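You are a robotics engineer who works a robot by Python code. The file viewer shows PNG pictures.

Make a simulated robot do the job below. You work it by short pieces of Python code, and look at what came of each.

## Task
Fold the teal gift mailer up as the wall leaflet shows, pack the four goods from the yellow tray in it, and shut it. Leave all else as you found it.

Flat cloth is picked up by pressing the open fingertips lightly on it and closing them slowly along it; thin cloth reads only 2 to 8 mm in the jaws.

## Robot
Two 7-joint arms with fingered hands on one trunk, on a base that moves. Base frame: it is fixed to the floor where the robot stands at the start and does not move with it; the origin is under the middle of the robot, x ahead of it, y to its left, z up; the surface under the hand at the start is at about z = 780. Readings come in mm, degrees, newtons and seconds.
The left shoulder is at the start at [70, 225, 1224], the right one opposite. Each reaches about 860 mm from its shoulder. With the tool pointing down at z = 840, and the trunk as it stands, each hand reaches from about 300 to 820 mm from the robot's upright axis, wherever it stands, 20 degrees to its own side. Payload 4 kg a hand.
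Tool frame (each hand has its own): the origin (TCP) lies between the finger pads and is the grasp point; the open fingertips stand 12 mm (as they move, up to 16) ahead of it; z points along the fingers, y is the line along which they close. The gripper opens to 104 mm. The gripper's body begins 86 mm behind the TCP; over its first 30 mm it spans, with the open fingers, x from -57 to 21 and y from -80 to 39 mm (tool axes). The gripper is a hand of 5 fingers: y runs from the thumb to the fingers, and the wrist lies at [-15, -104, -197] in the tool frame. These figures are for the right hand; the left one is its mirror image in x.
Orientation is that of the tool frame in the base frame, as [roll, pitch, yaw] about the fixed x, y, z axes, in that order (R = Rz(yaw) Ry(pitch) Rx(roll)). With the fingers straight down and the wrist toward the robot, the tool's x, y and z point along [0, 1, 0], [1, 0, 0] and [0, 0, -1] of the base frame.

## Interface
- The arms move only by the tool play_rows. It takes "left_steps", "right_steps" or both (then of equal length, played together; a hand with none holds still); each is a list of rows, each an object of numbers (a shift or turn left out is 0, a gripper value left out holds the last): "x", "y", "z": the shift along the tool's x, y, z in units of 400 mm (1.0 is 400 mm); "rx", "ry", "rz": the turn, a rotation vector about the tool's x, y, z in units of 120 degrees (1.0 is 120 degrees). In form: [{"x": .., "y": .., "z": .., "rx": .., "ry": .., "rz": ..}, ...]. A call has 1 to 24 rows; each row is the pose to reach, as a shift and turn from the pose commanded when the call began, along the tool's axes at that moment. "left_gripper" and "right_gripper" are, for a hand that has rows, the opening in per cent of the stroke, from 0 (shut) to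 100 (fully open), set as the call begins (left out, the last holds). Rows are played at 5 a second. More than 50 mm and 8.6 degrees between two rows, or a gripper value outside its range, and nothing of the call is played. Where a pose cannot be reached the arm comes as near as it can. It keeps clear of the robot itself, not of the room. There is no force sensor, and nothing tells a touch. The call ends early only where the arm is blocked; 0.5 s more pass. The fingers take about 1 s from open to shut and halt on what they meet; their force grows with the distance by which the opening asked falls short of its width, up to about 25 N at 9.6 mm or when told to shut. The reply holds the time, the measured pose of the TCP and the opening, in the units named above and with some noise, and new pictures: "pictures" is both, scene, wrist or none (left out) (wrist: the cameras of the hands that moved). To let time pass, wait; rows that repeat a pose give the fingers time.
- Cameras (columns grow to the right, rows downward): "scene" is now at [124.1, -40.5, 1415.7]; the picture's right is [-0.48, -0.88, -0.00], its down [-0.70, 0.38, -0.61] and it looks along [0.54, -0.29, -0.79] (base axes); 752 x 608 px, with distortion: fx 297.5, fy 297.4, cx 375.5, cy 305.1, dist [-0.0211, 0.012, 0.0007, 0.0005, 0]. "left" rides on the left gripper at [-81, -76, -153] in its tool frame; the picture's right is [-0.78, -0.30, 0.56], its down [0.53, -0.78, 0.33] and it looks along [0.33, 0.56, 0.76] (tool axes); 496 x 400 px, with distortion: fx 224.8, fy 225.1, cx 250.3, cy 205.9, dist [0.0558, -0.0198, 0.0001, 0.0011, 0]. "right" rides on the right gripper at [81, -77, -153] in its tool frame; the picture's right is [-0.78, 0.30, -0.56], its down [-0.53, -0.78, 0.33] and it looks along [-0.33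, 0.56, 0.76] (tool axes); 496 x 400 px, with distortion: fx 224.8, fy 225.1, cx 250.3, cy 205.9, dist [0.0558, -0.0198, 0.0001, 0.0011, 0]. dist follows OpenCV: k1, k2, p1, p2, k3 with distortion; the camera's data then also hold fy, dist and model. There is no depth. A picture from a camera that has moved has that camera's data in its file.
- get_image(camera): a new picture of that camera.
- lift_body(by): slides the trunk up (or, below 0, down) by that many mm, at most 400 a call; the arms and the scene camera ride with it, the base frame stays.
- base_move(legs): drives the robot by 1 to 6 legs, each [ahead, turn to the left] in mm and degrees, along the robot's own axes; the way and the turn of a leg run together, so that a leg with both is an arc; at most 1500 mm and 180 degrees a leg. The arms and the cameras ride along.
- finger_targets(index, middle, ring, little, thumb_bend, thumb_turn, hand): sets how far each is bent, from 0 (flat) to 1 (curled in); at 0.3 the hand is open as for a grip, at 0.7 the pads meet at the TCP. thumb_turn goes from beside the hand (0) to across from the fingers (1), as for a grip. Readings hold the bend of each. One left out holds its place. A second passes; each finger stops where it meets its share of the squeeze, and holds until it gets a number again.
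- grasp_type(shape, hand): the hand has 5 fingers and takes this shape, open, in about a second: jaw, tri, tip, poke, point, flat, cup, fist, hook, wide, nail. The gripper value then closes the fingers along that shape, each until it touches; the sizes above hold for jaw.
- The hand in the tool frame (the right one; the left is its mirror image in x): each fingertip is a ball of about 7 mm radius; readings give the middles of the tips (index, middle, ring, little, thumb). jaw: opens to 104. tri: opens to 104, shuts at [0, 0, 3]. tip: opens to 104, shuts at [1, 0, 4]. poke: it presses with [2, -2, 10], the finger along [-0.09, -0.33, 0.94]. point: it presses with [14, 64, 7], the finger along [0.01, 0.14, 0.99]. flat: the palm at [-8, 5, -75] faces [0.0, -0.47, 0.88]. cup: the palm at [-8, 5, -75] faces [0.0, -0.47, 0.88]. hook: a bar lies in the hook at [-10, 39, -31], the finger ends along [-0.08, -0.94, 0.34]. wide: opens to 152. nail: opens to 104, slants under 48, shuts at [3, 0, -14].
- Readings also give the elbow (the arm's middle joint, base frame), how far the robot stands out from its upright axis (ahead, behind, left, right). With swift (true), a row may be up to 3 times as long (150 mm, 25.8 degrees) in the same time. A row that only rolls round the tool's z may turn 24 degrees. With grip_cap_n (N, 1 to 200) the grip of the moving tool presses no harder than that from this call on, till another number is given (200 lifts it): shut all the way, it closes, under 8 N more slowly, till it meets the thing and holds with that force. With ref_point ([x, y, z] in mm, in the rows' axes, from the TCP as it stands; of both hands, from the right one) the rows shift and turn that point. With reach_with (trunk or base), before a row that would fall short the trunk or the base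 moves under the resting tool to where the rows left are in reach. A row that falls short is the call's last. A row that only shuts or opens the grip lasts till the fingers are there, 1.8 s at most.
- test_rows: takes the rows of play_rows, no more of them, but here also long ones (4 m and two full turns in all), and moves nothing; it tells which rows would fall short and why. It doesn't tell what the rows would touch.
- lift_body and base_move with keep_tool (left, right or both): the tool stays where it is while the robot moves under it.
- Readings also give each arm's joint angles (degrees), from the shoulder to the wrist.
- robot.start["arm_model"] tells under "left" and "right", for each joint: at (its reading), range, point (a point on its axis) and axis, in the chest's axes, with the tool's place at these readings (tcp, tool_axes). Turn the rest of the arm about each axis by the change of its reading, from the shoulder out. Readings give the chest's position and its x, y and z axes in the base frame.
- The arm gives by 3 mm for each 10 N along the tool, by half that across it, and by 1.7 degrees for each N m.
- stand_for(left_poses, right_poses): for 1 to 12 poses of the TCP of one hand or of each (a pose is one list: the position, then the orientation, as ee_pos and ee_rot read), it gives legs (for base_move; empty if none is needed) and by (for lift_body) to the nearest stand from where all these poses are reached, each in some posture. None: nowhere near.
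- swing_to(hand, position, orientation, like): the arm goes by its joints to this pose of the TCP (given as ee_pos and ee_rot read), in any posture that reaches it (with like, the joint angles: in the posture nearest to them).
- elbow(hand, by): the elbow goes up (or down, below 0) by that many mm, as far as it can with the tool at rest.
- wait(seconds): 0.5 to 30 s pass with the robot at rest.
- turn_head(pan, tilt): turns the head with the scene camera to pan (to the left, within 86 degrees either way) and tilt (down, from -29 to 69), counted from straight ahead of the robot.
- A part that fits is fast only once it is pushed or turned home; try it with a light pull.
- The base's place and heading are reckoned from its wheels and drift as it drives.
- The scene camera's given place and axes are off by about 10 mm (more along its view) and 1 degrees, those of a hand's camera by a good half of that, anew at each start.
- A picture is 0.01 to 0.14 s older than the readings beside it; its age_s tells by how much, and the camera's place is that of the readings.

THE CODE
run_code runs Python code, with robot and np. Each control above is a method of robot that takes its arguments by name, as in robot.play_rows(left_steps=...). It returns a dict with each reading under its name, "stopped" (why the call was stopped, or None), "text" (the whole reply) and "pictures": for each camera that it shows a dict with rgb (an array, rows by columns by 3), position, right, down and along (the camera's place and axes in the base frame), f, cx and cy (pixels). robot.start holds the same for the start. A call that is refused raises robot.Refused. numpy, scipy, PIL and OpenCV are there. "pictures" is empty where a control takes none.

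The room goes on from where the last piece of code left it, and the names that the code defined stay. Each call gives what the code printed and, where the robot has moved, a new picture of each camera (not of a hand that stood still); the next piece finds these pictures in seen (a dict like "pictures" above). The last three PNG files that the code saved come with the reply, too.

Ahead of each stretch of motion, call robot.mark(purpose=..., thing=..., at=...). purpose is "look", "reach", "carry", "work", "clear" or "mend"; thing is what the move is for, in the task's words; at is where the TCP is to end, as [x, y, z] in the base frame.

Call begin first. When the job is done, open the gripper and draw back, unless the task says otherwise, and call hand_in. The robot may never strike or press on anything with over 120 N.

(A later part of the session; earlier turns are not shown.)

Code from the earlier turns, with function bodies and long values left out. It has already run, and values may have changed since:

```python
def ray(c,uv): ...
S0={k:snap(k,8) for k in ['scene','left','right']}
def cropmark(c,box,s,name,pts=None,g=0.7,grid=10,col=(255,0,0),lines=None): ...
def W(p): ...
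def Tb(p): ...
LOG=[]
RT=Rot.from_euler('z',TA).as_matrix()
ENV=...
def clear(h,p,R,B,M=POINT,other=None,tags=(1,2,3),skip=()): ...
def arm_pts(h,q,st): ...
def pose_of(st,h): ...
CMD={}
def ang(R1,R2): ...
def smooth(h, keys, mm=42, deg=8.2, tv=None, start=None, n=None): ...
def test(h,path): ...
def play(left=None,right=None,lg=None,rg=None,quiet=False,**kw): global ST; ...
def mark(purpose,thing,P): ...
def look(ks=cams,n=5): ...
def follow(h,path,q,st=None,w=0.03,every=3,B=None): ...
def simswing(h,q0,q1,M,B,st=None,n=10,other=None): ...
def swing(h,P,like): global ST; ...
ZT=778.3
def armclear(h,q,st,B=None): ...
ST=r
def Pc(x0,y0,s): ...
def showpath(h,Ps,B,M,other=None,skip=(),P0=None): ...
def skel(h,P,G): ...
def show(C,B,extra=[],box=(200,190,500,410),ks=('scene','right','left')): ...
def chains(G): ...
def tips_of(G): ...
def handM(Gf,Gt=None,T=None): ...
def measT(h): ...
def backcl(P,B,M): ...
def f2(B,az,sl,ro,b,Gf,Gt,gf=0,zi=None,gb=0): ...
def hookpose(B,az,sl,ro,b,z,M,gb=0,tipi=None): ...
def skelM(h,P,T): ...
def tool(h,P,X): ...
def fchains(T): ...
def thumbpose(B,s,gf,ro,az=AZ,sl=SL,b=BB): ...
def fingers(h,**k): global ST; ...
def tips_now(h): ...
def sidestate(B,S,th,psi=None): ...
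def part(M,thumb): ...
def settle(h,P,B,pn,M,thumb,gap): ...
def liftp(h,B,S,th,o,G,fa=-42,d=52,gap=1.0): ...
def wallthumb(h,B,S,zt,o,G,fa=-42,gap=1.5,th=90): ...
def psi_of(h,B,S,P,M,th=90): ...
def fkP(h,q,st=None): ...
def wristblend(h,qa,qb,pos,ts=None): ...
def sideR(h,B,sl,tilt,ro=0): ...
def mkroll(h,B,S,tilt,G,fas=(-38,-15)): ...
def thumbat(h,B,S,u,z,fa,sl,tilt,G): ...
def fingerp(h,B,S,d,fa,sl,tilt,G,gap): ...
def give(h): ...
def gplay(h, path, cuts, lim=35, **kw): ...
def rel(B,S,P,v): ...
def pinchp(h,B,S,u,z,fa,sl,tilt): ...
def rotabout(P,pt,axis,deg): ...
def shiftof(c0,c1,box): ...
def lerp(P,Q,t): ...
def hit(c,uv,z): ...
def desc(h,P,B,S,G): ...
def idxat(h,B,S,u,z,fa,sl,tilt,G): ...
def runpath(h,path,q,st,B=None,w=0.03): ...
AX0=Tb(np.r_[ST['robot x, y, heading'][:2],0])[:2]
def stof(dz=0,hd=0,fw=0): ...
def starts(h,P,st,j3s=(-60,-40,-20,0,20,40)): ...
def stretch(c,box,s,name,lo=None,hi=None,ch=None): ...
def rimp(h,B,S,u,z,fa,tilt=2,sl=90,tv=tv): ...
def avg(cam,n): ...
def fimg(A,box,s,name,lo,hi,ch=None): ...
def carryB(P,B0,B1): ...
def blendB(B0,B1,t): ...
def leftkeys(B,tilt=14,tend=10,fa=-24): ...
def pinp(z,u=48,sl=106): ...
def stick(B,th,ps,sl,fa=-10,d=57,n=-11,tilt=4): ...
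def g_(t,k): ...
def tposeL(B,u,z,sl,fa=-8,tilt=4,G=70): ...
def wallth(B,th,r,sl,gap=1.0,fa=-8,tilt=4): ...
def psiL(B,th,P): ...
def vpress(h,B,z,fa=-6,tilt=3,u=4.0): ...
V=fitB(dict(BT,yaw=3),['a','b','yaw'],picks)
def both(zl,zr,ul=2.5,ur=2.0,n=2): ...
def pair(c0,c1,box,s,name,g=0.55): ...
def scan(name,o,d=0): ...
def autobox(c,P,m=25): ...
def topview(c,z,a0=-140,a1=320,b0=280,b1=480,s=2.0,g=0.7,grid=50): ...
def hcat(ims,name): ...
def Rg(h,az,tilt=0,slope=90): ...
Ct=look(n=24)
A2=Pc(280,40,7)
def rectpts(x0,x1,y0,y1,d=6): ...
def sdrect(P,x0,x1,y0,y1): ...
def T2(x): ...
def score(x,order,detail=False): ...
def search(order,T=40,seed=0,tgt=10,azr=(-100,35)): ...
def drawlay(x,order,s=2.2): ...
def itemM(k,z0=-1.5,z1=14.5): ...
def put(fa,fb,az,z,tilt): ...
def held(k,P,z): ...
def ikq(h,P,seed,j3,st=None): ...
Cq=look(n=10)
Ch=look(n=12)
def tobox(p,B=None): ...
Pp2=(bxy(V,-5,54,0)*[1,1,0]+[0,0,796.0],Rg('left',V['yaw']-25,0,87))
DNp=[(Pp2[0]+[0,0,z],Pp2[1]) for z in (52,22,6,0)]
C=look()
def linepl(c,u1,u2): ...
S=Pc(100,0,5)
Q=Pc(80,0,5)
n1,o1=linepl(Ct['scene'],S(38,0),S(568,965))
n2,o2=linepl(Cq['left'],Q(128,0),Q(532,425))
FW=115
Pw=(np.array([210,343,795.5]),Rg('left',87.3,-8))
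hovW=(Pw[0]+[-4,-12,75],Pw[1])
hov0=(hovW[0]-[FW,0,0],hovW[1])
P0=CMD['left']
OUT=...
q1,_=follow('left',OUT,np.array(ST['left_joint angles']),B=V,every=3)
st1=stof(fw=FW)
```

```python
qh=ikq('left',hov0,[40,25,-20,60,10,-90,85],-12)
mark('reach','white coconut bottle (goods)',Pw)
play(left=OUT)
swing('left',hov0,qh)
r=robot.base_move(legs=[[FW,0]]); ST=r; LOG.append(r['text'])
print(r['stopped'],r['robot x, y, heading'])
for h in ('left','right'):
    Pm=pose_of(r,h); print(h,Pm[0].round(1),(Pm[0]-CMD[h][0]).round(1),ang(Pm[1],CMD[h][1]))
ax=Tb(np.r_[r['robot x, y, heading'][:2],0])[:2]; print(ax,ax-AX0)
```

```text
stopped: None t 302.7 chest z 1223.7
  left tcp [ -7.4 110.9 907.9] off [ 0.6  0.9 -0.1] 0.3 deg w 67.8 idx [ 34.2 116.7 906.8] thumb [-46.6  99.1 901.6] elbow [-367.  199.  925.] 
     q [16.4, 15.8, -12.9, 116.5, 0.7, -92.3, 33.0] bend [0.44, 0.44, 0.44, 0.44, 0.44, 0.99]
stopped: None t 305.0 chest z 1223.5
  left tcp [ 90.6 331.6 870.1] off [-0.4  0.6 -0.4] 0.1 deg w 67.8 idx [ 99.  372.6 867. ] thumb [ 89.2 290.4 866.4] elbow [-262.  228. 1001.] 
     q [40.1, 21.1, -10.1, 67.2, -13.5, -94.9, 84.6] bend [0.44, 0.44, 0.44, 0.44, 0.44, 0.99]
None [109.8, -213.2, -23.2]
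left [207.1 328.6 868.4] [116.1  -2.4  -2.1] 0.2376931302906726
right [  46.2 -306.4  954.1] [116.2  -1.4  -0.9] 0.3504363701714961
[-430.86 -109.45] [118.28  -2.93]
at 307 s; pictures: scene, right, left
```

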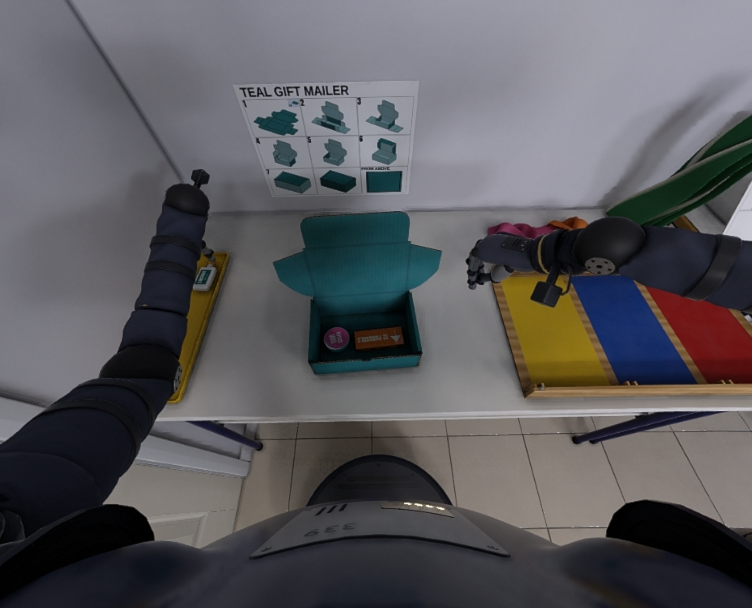

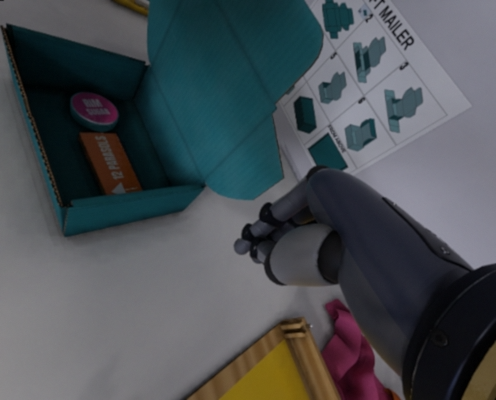

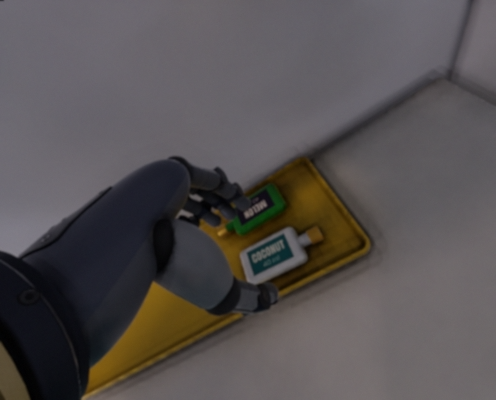

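```python
AX0=ax; print(ST['chest position'])
CMD['left']=pose_of(ST,'left'); CMD['right']=pose_of(ST,'right')
Cb2=look(n=16)
cropmark(Cb2['left'],(190,50,480,330),4,'l.png',grid=0,g=0.6)
hcat([topview(c,797,a0=100,a1=340,b0=290,b1=470,s=3.0,grid=20) for c in (Ct['left'],Cb2['left'])]+[topview(Cb2['left'],778.3,a0=260,a1=500,b0=330,b1=480,s=3.0,grid=20)],'r.png')
show(Cb2,V,box=(250,190,470,400),ks=('scene',))
```

```text
[108.3, -215.0, 1223.9]
at 307 s; pictures: l.png, r.png, s.png
```

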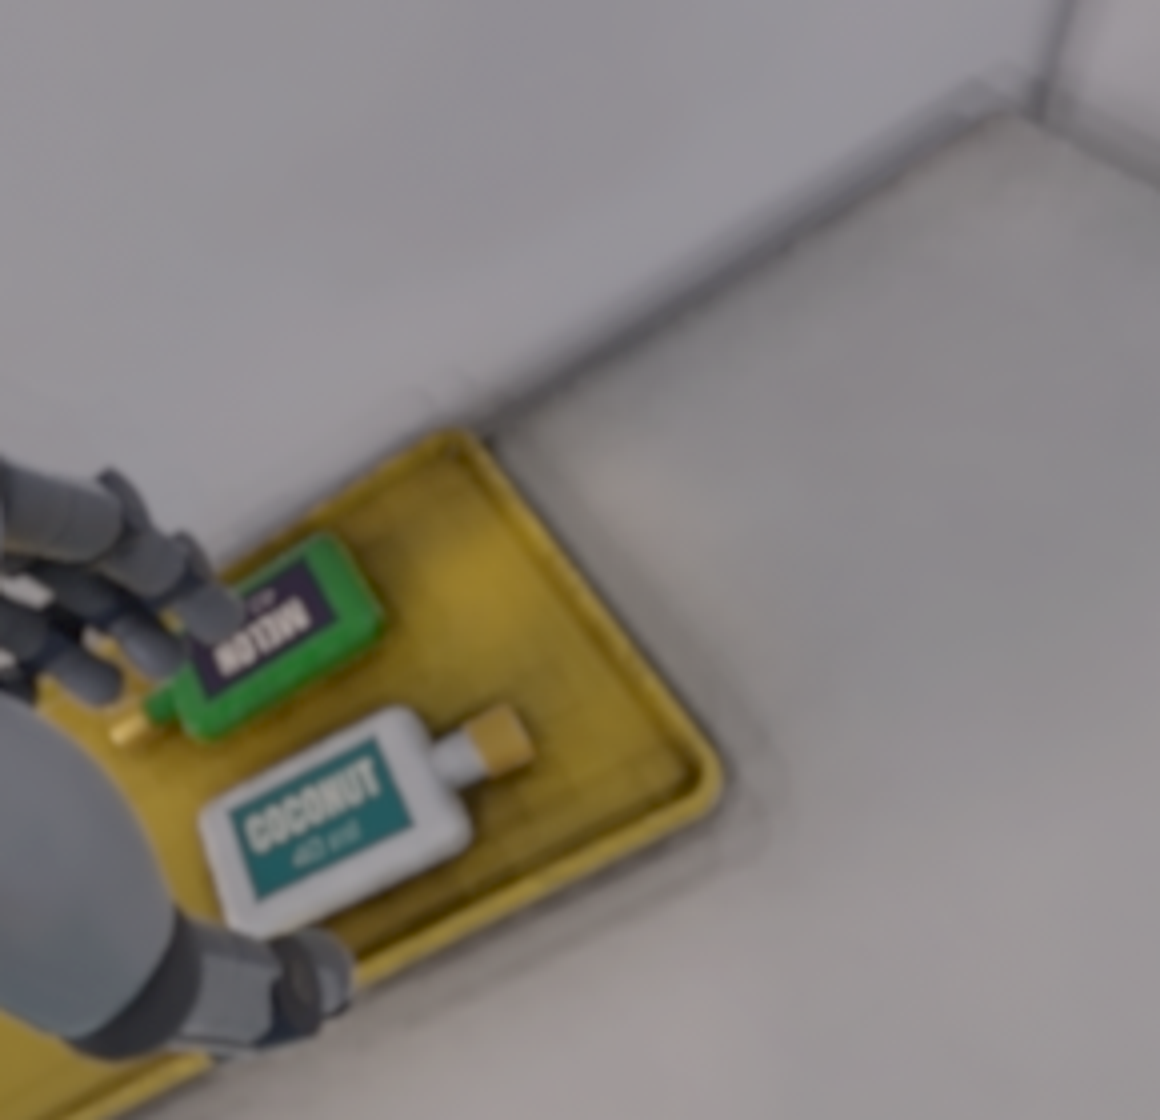

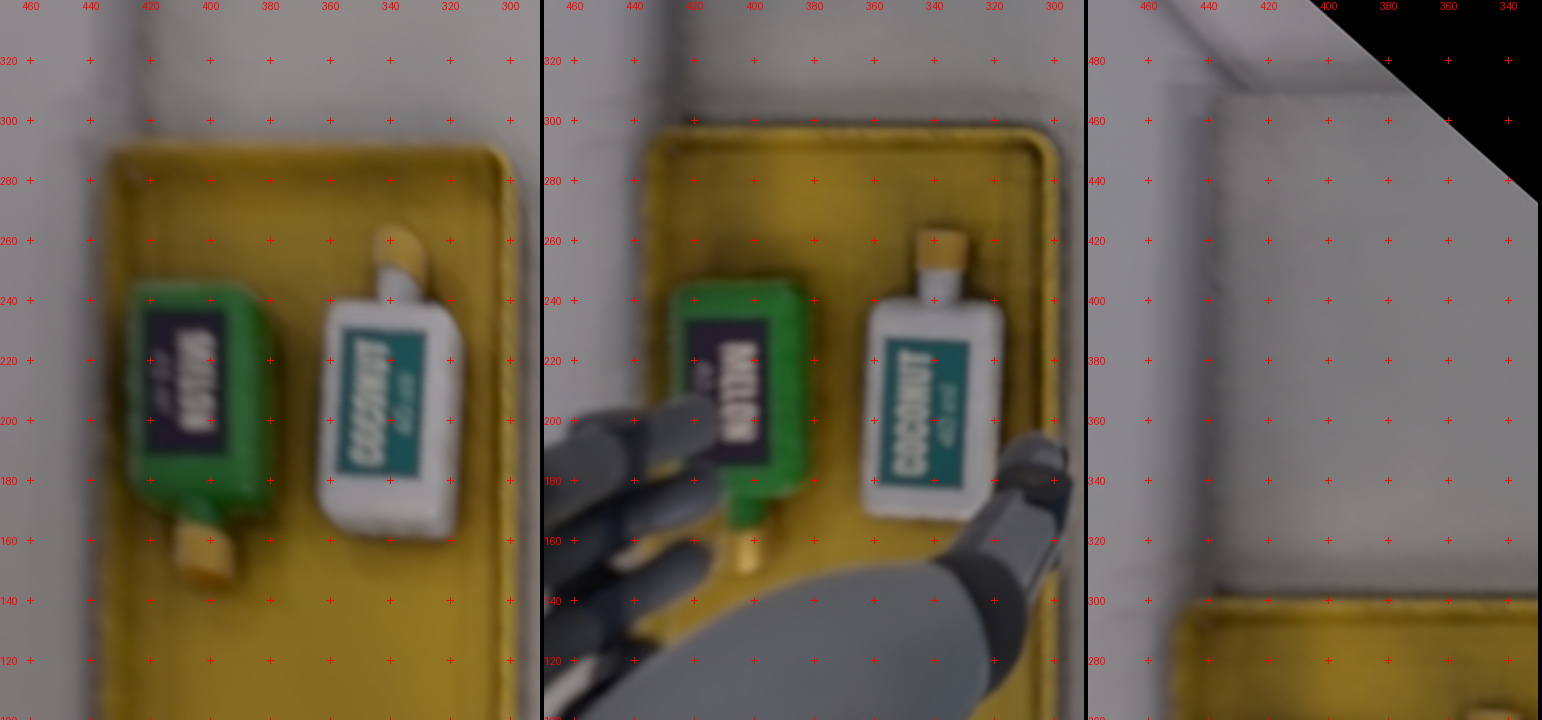

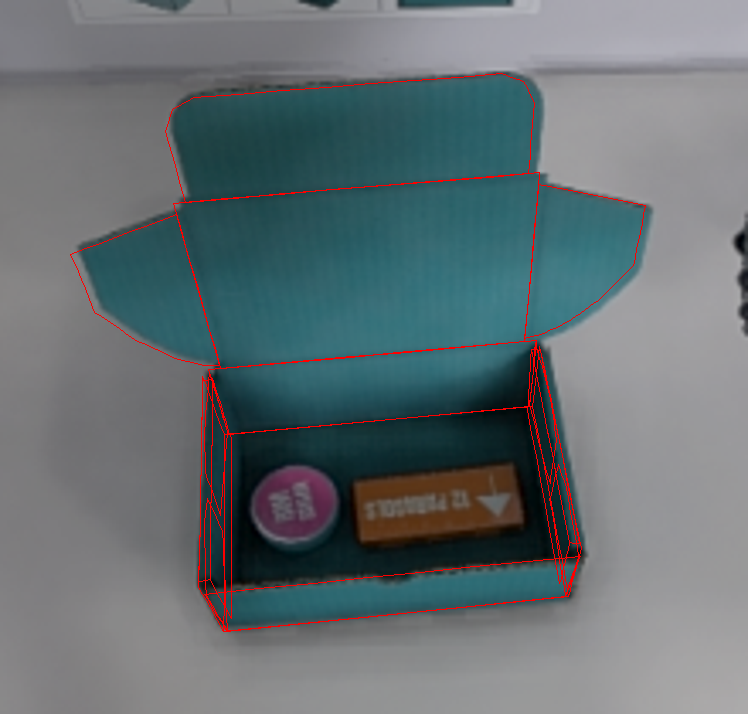

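```python
ENV['wall']=((-2000,445,0),(600,900,2500)); ENV['trayR']=((-122,299,700),(300,304,790))
Pw=(np.array([208.5,344.3,796.0]),Rg('left',87.0,-8))
DN=smooth('left',[(Pw[0]+[0,-1,26],Pw[1])],n=3)+[(Pw[0]+[0,0,10],Pw[1]),Pw]
print(test('left',DN))
play(left=DN,lg=34); print(give('left'),ST['left_fingertips'])
C=look()
cropmark(C['left'],(130,80,450,380),3,'l.png',grid=0,g=0.6)
```

```text
every row is in reach
stopped: None t 308.1 chest z 1223.1
  left tcp [208.8 344.3 801.7] off [ 0.3 -0.   5.7] 0.6 deg w 51.8 idx [217.2 376.8 798.8] thumb [207.1 309.1 798.3] elbow [-149.  218.  993.] 
     q [38.8, 20.0, -10.1, 55.8, -14.9, -83.0, 88.6] bend [0.5, 0.51, 0.5, 0.5, 0.49, 1.0]
19.996082005171377 [[-6.3, 32.8, 4.1], [10.8, 32.6, 2.7], [27.9, 32.6, -0.1], [42.9, 36.1, -12.2], [0.4, -35.3, 3.1]]
at 308 s; pictures: scene, left, l.png
```

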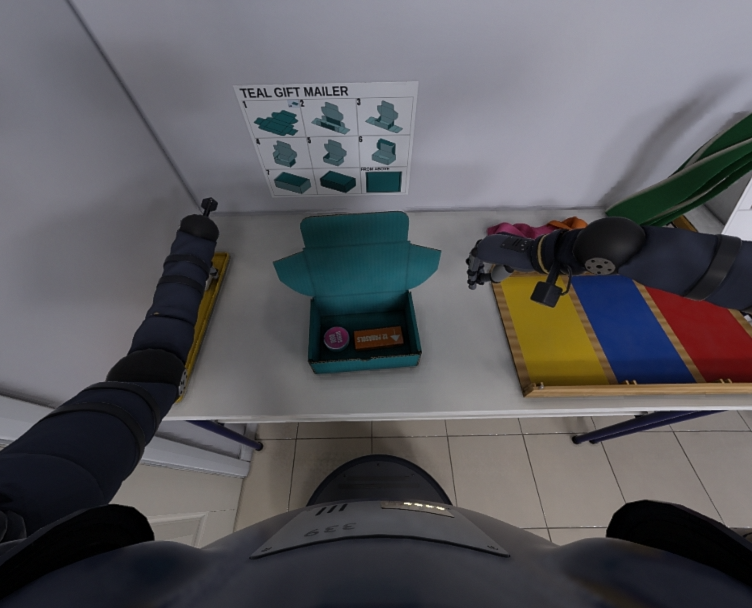

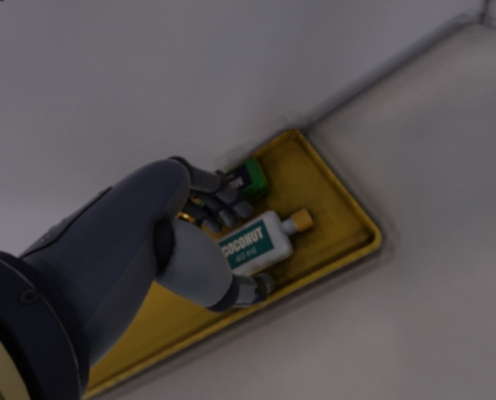

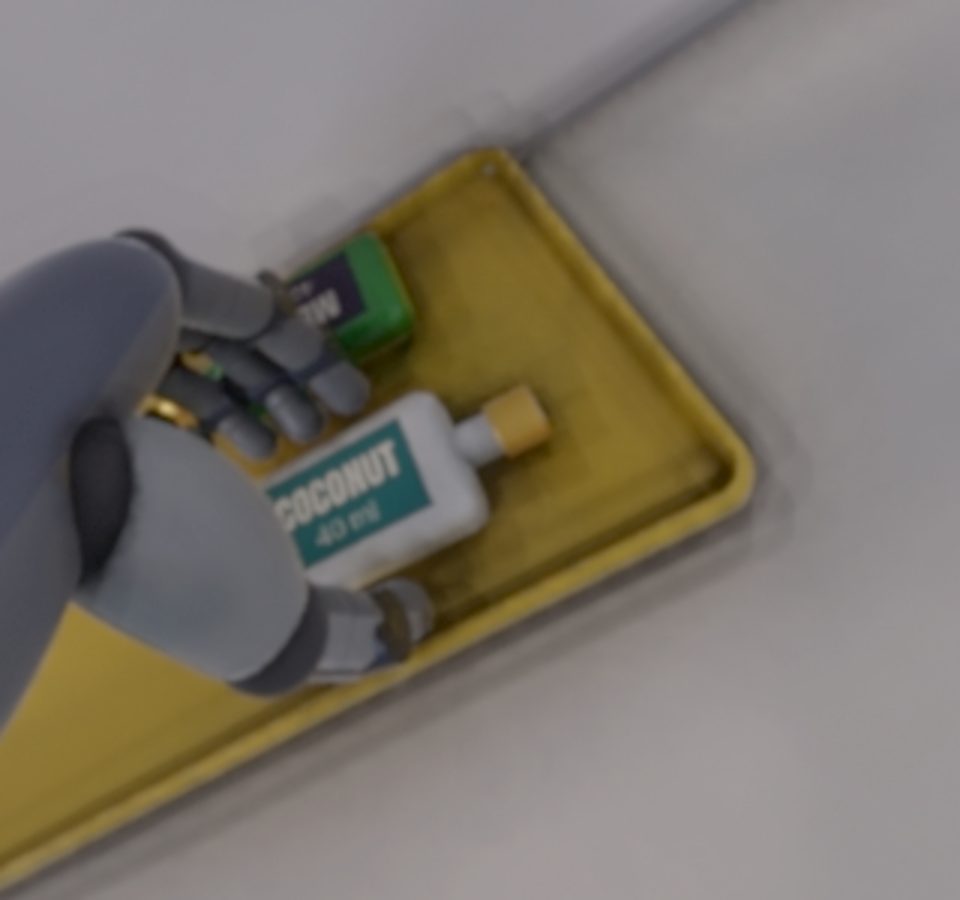

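```python
Pw2=(Pw[0]+[0,1.8,0],Pw[1])
play(left=[(Pw2[0]+[0,0,3],Pw[1]),(Pw2[0]+[0,0,3],Pw[1]),Pw2],lg=30); print(give('left'),ST['left_fingertips'])
C=look()
cropmark(C['left'],(130,80,450,380),3,'l.png',grid=0,g=0.6)
```

```text
stopped: None t 309.2 chest z 1223.0
  left tcp [208.2 345.7 802.3] off [-0.3 -0.4  6.3] 0.7 deg w 46.3 idx [216.3 374.3 799.2] thumb [207.  314.  798.9] elbow [-150.  221.  993.] 
     q [38.7, 20.2, -10.1, 55.9, -15.0, -83.0, 88.4] bend [0.52, 0.53, 0.52, 0.52, 0.52, 1.0]
21.443678607682823 [[-6.1, 29.0, 4.4], [11.3, 29.6, 3.9], [26.6, 30.4, -0.3], [43.5, 32.1, -12.3], [0.0, -31.7, 3.0]]
at 309 s; pictures: scene, left, l.png
```

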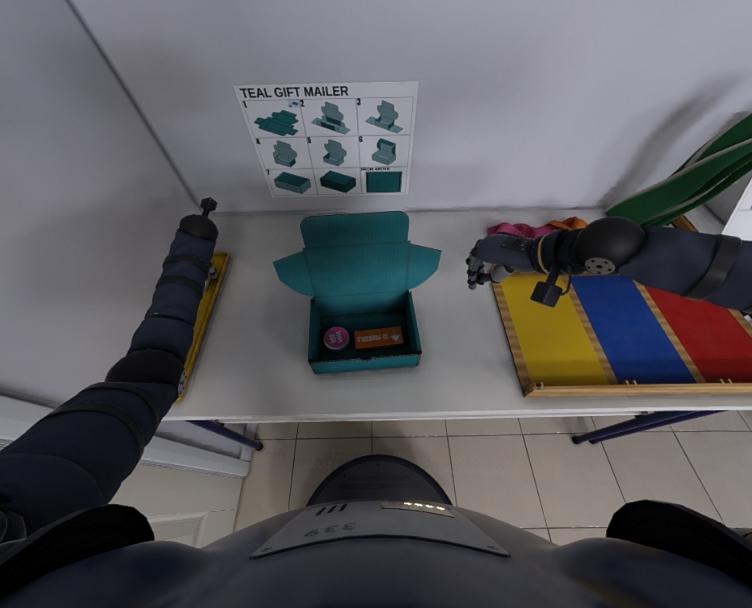

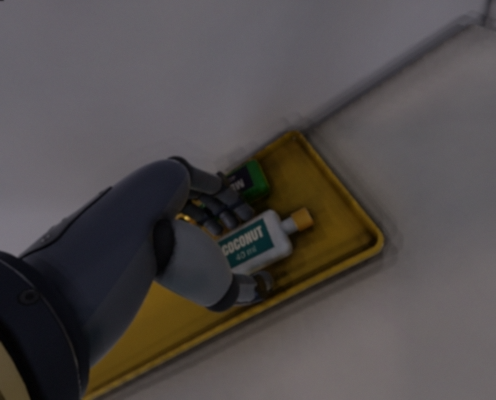

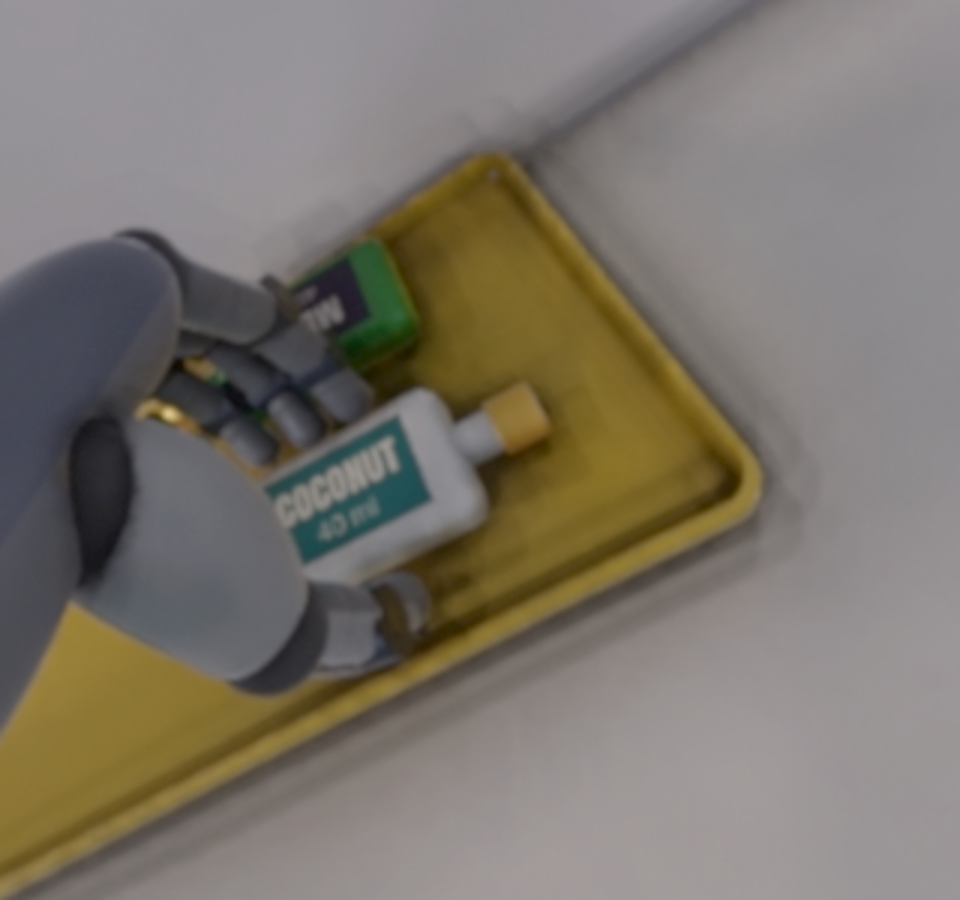

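```python
def camR(c): return RT.T@np.c_[c['right'],c['down'],c['along']]
def tcp_from(c,cref,Pref):
    Rc=camR(cref); Rt=Rc.T@Pref[1]; t=Rc.T@(Pref[0]-Tb(cref['position']))
    return Tb(c['position'])+camR(c)@t,camR(c)@Rt
Pn=pose_of(ST,'left')
Ph=tcp_from(Cb2['left'],C['left'],Pn); print('hover at rest',Ph[0].round(1))
for t in LOG[-4:]: print([l for l in t.split('\n') if l.startswith(('time','left_ee','chest'))])
tp=Pn[0]+np.array(ST['left_fingertips'])@Pn[1].T; print(tp.round(1))
def ring(p,r,n):
    n=n/np.linalg.norm(n); u=np.cross(n,[0,0,1]); u/=np.linalg.norm(u); v=np.cross(n,u); t=np.linspace(0,2*np.pi,17)
    return p+r*(np.outer(np.cos(t),u)+np.outer(np.sin(t),v))
co=Tb(C['left']['position'])
L=[W(ring(p,7,p-co)) for p in tp]+[W(np.array([[100,b,z],[290,b,z]])) for b,z in ((302,790),(310,781.5))]
C=look(n=16)
cropmark(C['left'],(170,150,390,330),5,'l.png',grid=0,g=0.6,lines=L)
hcat([topview(c,797,a0=140,a1=310,b0=285,b1=445,s=3.4,grid=20) for c in (Cb2['left'],C['left'])],'r.png')
```

```text
hover at rest [207.5 328.3 869.9]
['time_s: 305.0', 'left_ee_pos: [760.6, -6.1, 870.1]', 'left_ee_rot: [179.9, 8.0, 154.7]', 'chest position: [2.3, -166.9, 1223.5]', 'chest axes: [[0.9188, -0.3948, -0.0002], [0.3948, 0.9188, 0.0], [0.0002, -0.0001, 1.0]]']
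['time_s: 306.7', 'left_ee_pos: [867.0, -53.5, 868.4]', 'left_ee_rot: [179.9, 8.0, 154.5]', 'chest position: [108.3, -215.0, 1223.9]', 'chest axes: [[0.9184, -0.3957, -0.0015], [0.3957, 0.9184, 0.0001], [0.0013, -0.0007, 1.0]]']
['time_s: 308.1', 'left_ee_pos: [874.6, -39.7, 801.7]', 'left_ee_rot: [179.5, 8.1, 154.6]', 'chest position: [106.0, -214.6, 1223.1]', 'chest axes: [[0.9183, -0.3959, 0.0007], [0.3959, 0.9183, 0.001], [-0.001, -0.0006, 1.0]]']
['time_s: 309.2', 'left_ee_pos: [874.6, -38.2, 802.3]', 'left_ee_rot: [179.3, 8.1, 154.4]', 'chest position: [106.1, -214.5, 1223.0]', 'chest axes: [[0.9183, -0.3958, 0.0007], [0.3958, 0.9183, 0.0008], [-0.0009, -0.0005, 1.0]]']
[[216.3 374.3 799.2]
 [199.1 375.9 797.2]
 [183.4 377.4 799.2]
 [165.1 380.  808.7]
 [207.  314.  798.9]]
at 309 s; pictures: l.png, r.png
```

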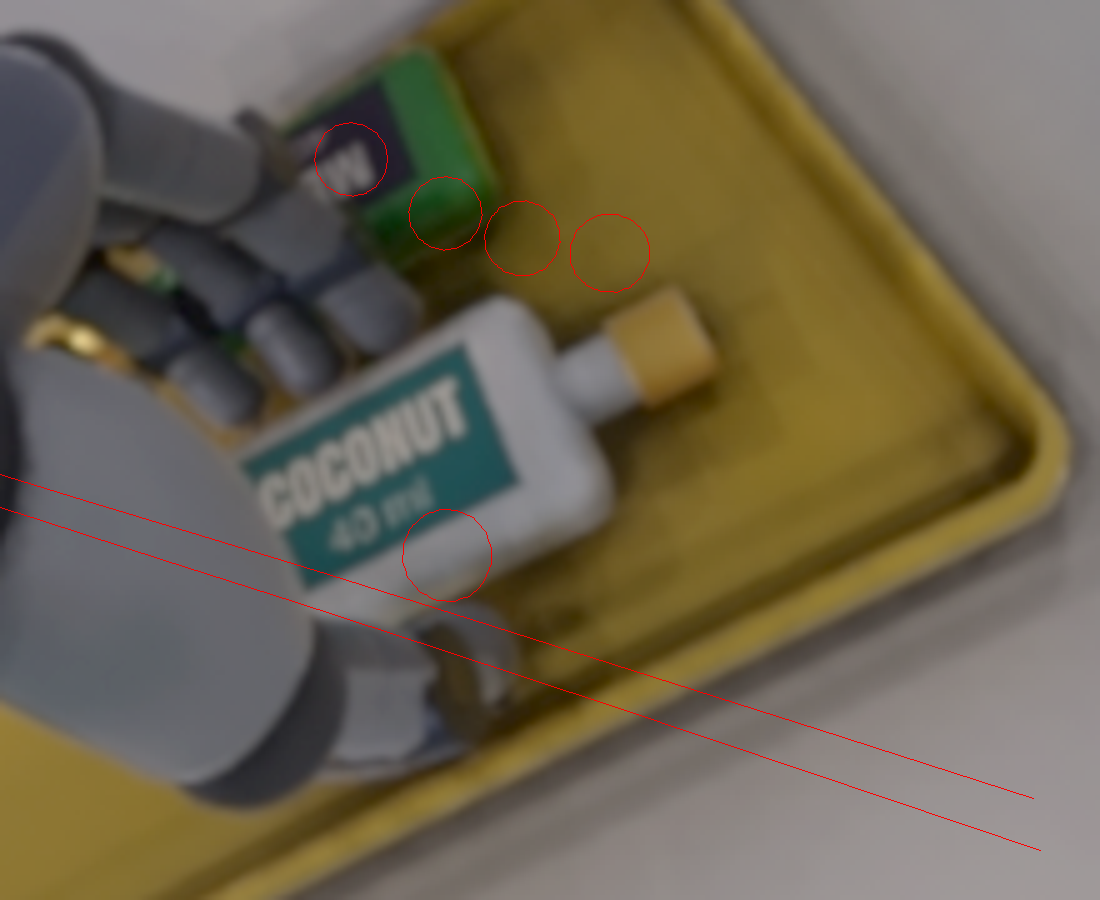

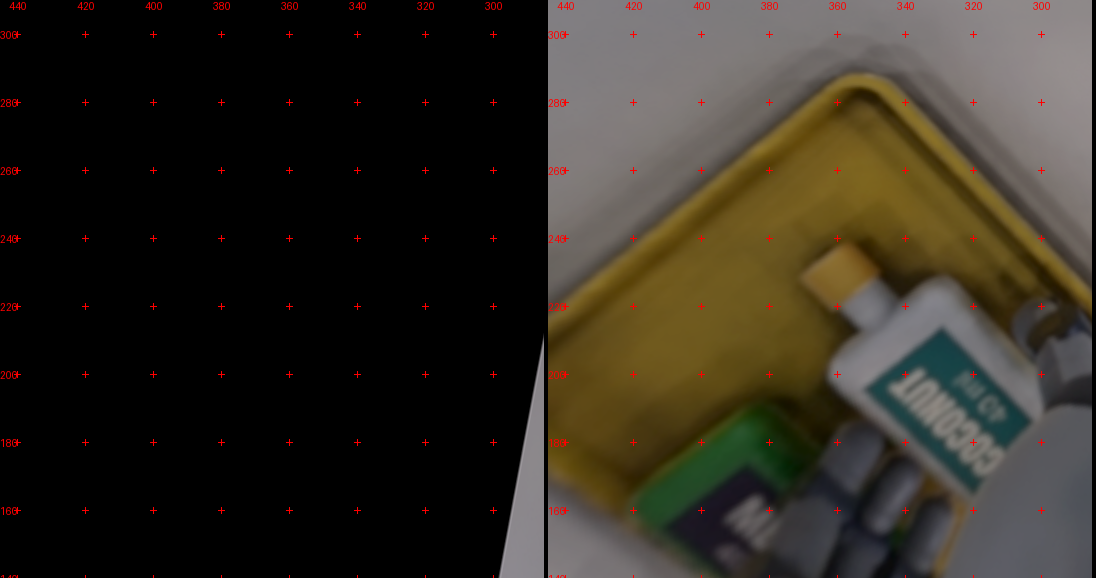

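```python
import types
new='views scan G0 autobox TR topview hcat Rg GP both pair rectpts sdrect th IT T2 score search drawlay res order itemM put held ikq tobox linepl camR tcp_from ring A1 A2 A3 A4 S Q L pts L0 L1 R1 hov top mid pre keys k1 ax r c q n FW OUT GO DN CA Mi Ll Rr minimize time'.split()
def names(co):
    s=set(co.co_names)
    for k in co.co_consts:
        if isinstance(k,types.CodeType): s|=names(k)
    return s
for k,v in list(globals().items()):
    if isinstance(v,types.FunctionType) and k not in new and v.__globals__ is globals():
        u=names(v.__code__)&set(new)
        if u: print(k,u)
```

```text
camRo {'camR'}
g_ {'search'}
at 309 s; pictures: none, as the robot has not moved
```

```python
def camR(c): return np.array([c['right'],c['down'],c['along']],float)
def camRt(c): return RT.T@camR(c).T
def tcp_from(c,cref,Pref):
    Rc=camRt(cref); Rt=Rc.T@Pref[1]; t=Rc.T@(Pref[0]-Tb(cref['position']))
    return Tb(c['position'])+camRt(c)@t,camRt(c)@Rt
C=look(n=16); co=Tb(C['left']['position'])
print(tcp_from(Cb2['left'],C['left'],Pn)[0].round(1))
L=[W(ring(p,7,p-co)) for p in tp]+[W(np.array([[100,b,z],[290,b,z]])) for b,z in ((302,790),(310,781.5))]
cropmark(C['left'],(170,150,390,330),5,'l.png',grid=0,g=0.6,lines=L)
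hcat([topview(c,797,a0=140,a1=310,b0=285,b1=445,s=3.4,grid=20) for c in (Cb2['left'],C['left'])],'r.png')
```

```text
[207.5 328.3 869.9]
at 309 s; pictures: l.png, r.png
```

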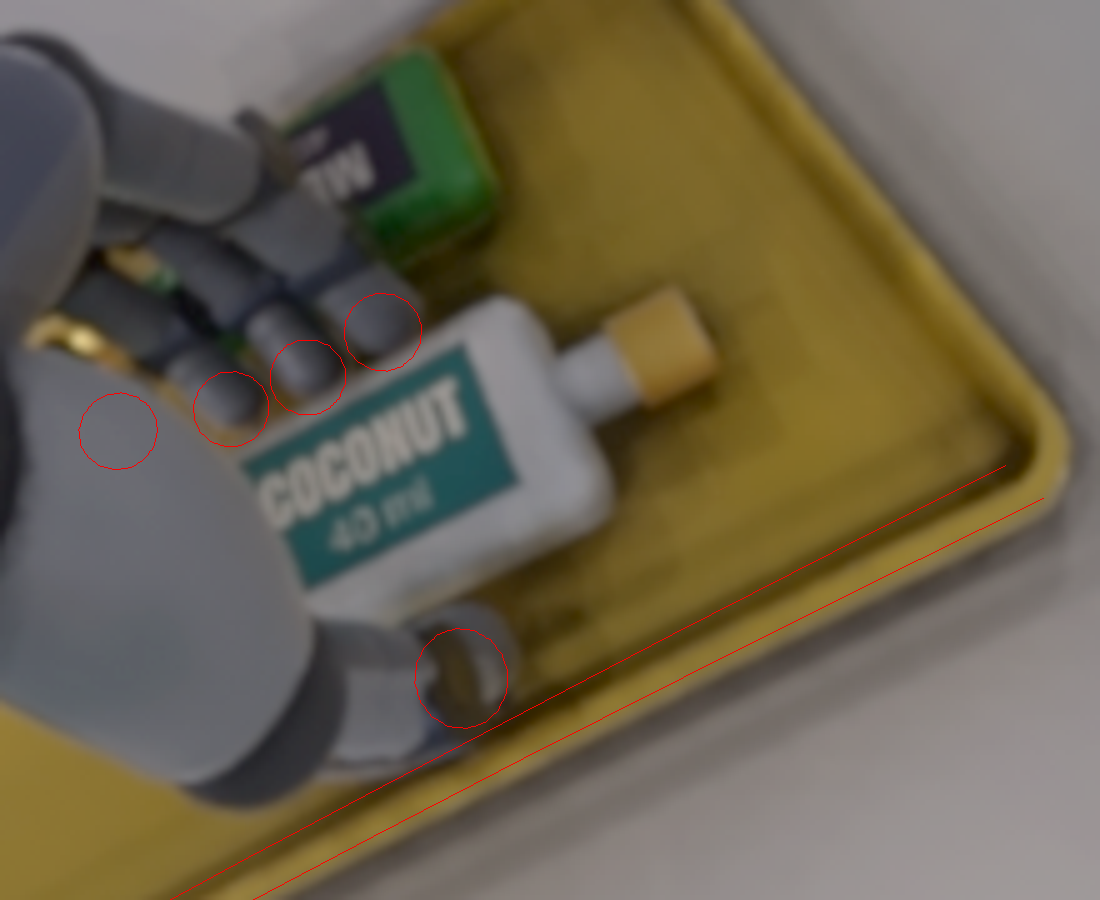

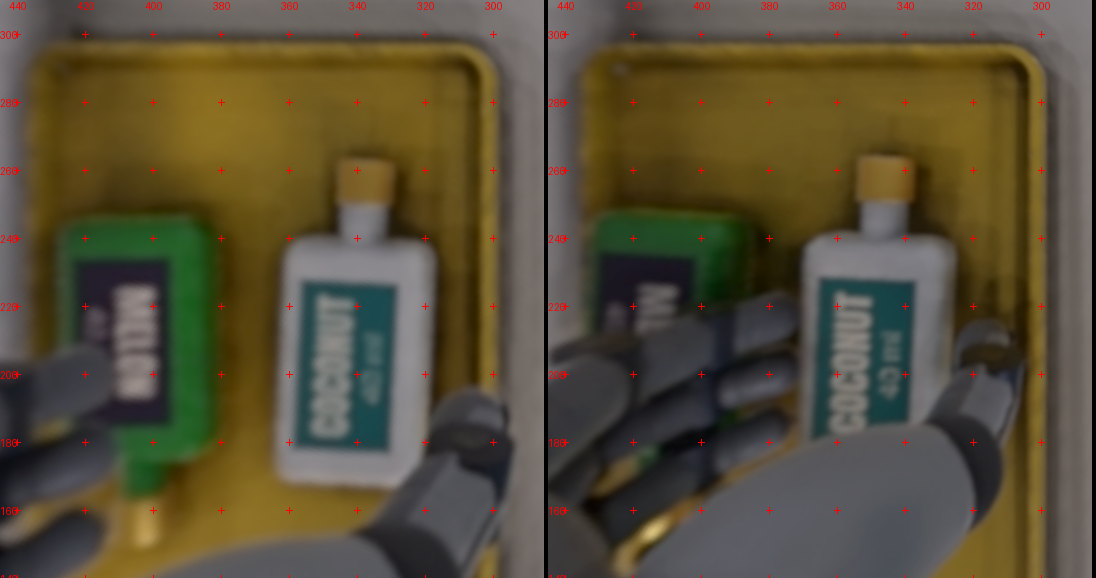

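```python
mark('mend','white coconut bottle (goods)',Pw)
Pe=(np.array([208.5,344.0,802.5]),Pw[1])
play(left=[(np.array([208.5,346.0,802.0]),Pw[1]),Pe]); print(ST['left_fingertips'],ST['chest axes'][2])
C=look(n=12); Pn=pose_of(ST,'left'); tp=Pn[0]+np.array(ST['left_fingertips'])@Pn[1].T; co=Tb(C['left']['position'])
cropmark(C['left'],(170,150,390,330),5,'l.png',grid=0,g=0.6,lines=[W(ring(p,7,p-co)) for p in tp])
hcat([topview(c,800,a0=140,a1=310,b0=285,b1=445,s=3.4,grid=20) for c in (Cb2['left'],C['left'])],'r.png')
```

```text
stopped: None t 310.1 chest z 1223.3
  left tcp [208.5 344.8 803.7] off [-0.   0.8  1.2] 0.1 deg w 45.5 idx [216.6 373.4 800.2] thumb [206.7 313.9 801.1] elbow [-150.  221.  993.] 
     q [38.7, 20.2, -9.8, 56.6, -14.6, -83.7, 88.0] bend [0.52, 0.52, 0.52, 0.52, 0.52, 1.0]
[[-6.1, 29.0, 4.4], [12.6, 29.5, 3.4], [26.6, 30.4, -0.3], [43.5, 32.1, -12.3], [0.5, -31.0, 2.5]] [0.0, -0.0002, 1.0]
at 310 s; pictures: scene, l.png, r.png
```

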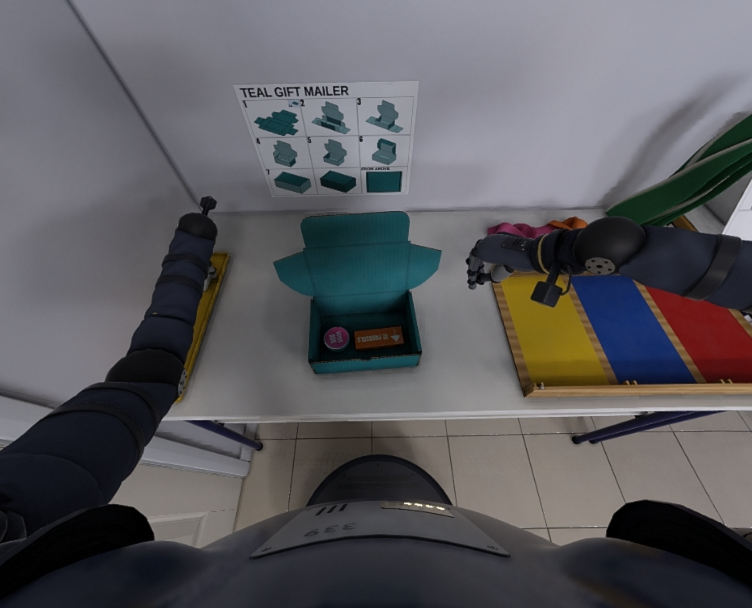

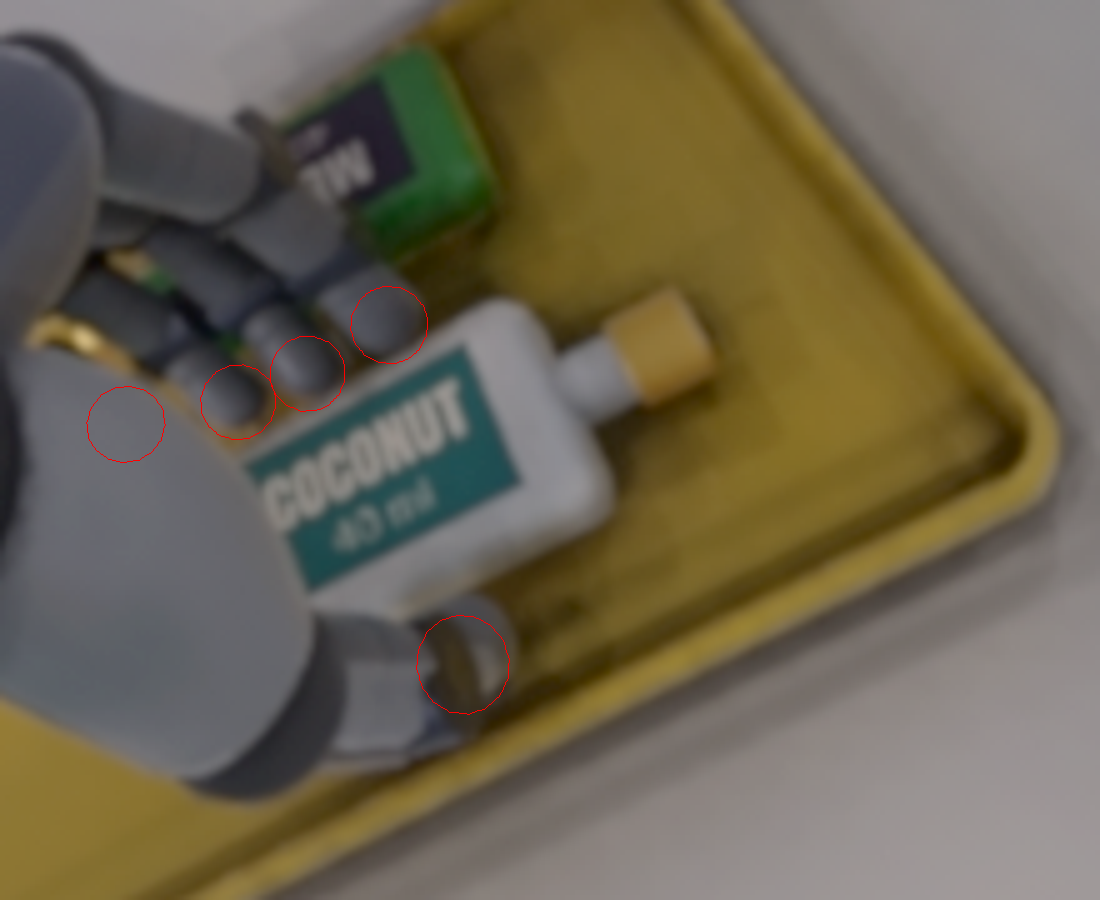

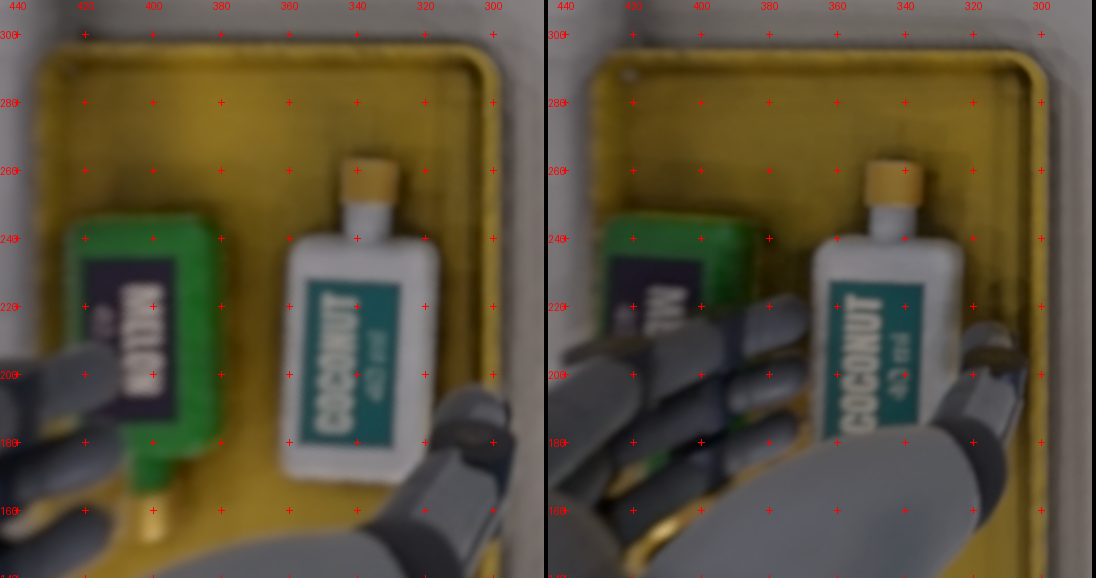

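```python
CMD['left']=(CMD['left'][0]+[0,0.5,1.3],CMD['left'][1])
Pw=(np.array([208.5,344.2,797.5]),Pw[1])
play(left=[lerp(CMD['left'],Pw,0.6),Pw]); print(give('left'),ST['left_fingertips'],ST['chest axes'][2])
C=look(n=12); Pn=pose_of(ST,'left'); tp=Pn[0]+np.array(ST['left_fingertips'])@Pn[1].T; co=Tb(C['left']['position'])
cropmark(C['left'],(170,150,390,330),5,'l.png',grid=0,g=0.6)
```

```text
stopped: None t 311.0 chest z 1223.4
  left tcp [208.9 343.5 798. ] off [ 0.4 -0.7  0.5] 0.1 deg w 45.7 idx [217.  372.1 794.5] thumb [207.2 312.5 795.4] elbow [-150.  218.  996.] 
     q [38.7, 19.9, -9.9, 55.5, -14.8, -82.8, 88.5] bend [0.52, 0.53, 0.52, 0.52, 0.52, 1.0]
5.897668685402725 [[-6.1, 29.0, 4.4], [10.3, 29.6, 4.2], [26.6, 30.4, -0.3], [43.5, 32.1, -12.3], [0.5, -31.0, 2.5]] [0.0001, -0.0001, 1.0]
at 311 s; pictures: scene, left, l.png
```

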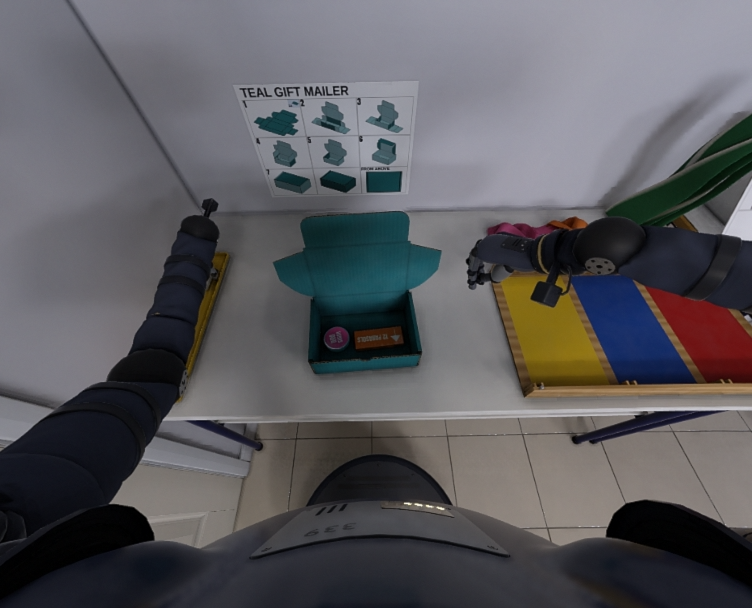

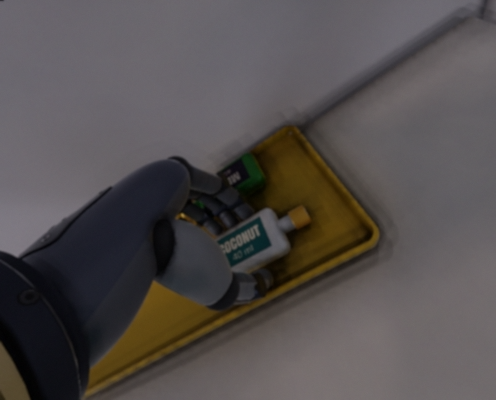

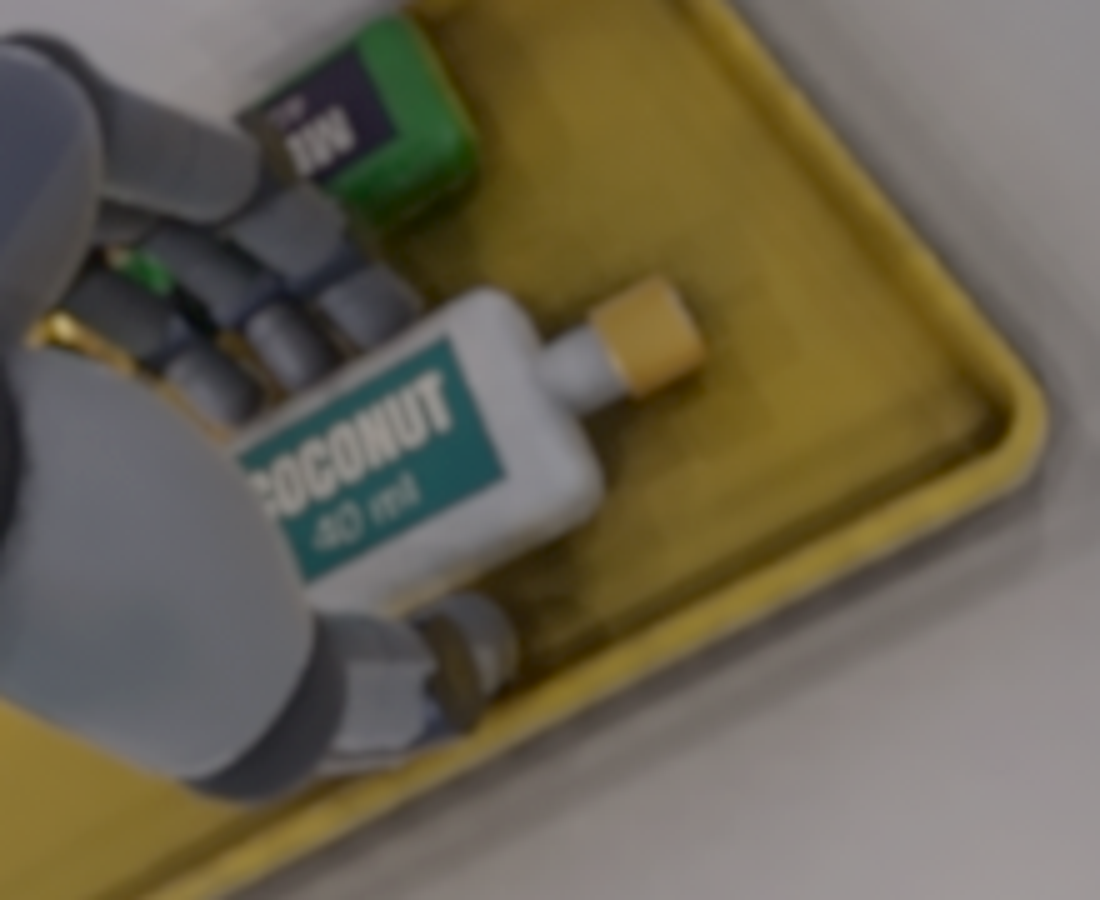

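```python
mark('reach','white coconut bottle (goods)',Pw)
play(left=[CMD['left']],lg=18); print(give('left'),ST['left_fingertips'])
C2w=look(n=12)
cropmark(C2w['left'],(170,120,390,330),5,'l.png',grid=0,g=0.6)
hcat([topview(c,800,a0=140,a1=310,b0=285,b1=455,s=3.0,grid=20) for c in (Cb2['left'],C['left'],C2w['left'])],'r.png')
```

```text
stopped: None t 312.0 chest z 1223.4
  left tcp [208.  344.6 797.6] off [-0.5  0.4  0.1] 0.1 deg w 36.6 idx [215.7 369.9 794.4] thumb [207.7 317.9 794.8] elbow [-150.  218.  996.] 
     q [38.7, 19.9, -9.9, 55.5, -14.8, -82.8, 88.5] bend [0.56, 0.56, 0.57, 0.59, 0.55, 1.0]
4.34321231728871 [[-5.9, 25.6, 4.1], [10.7, 25.6, 4.2], [28.4, 24.8, 0.3], [43.3, 24.1, -12.0], [-0.7, -26.7, 2.9]]
at 312 s; pictures: scene, left, l.png, r.png
```

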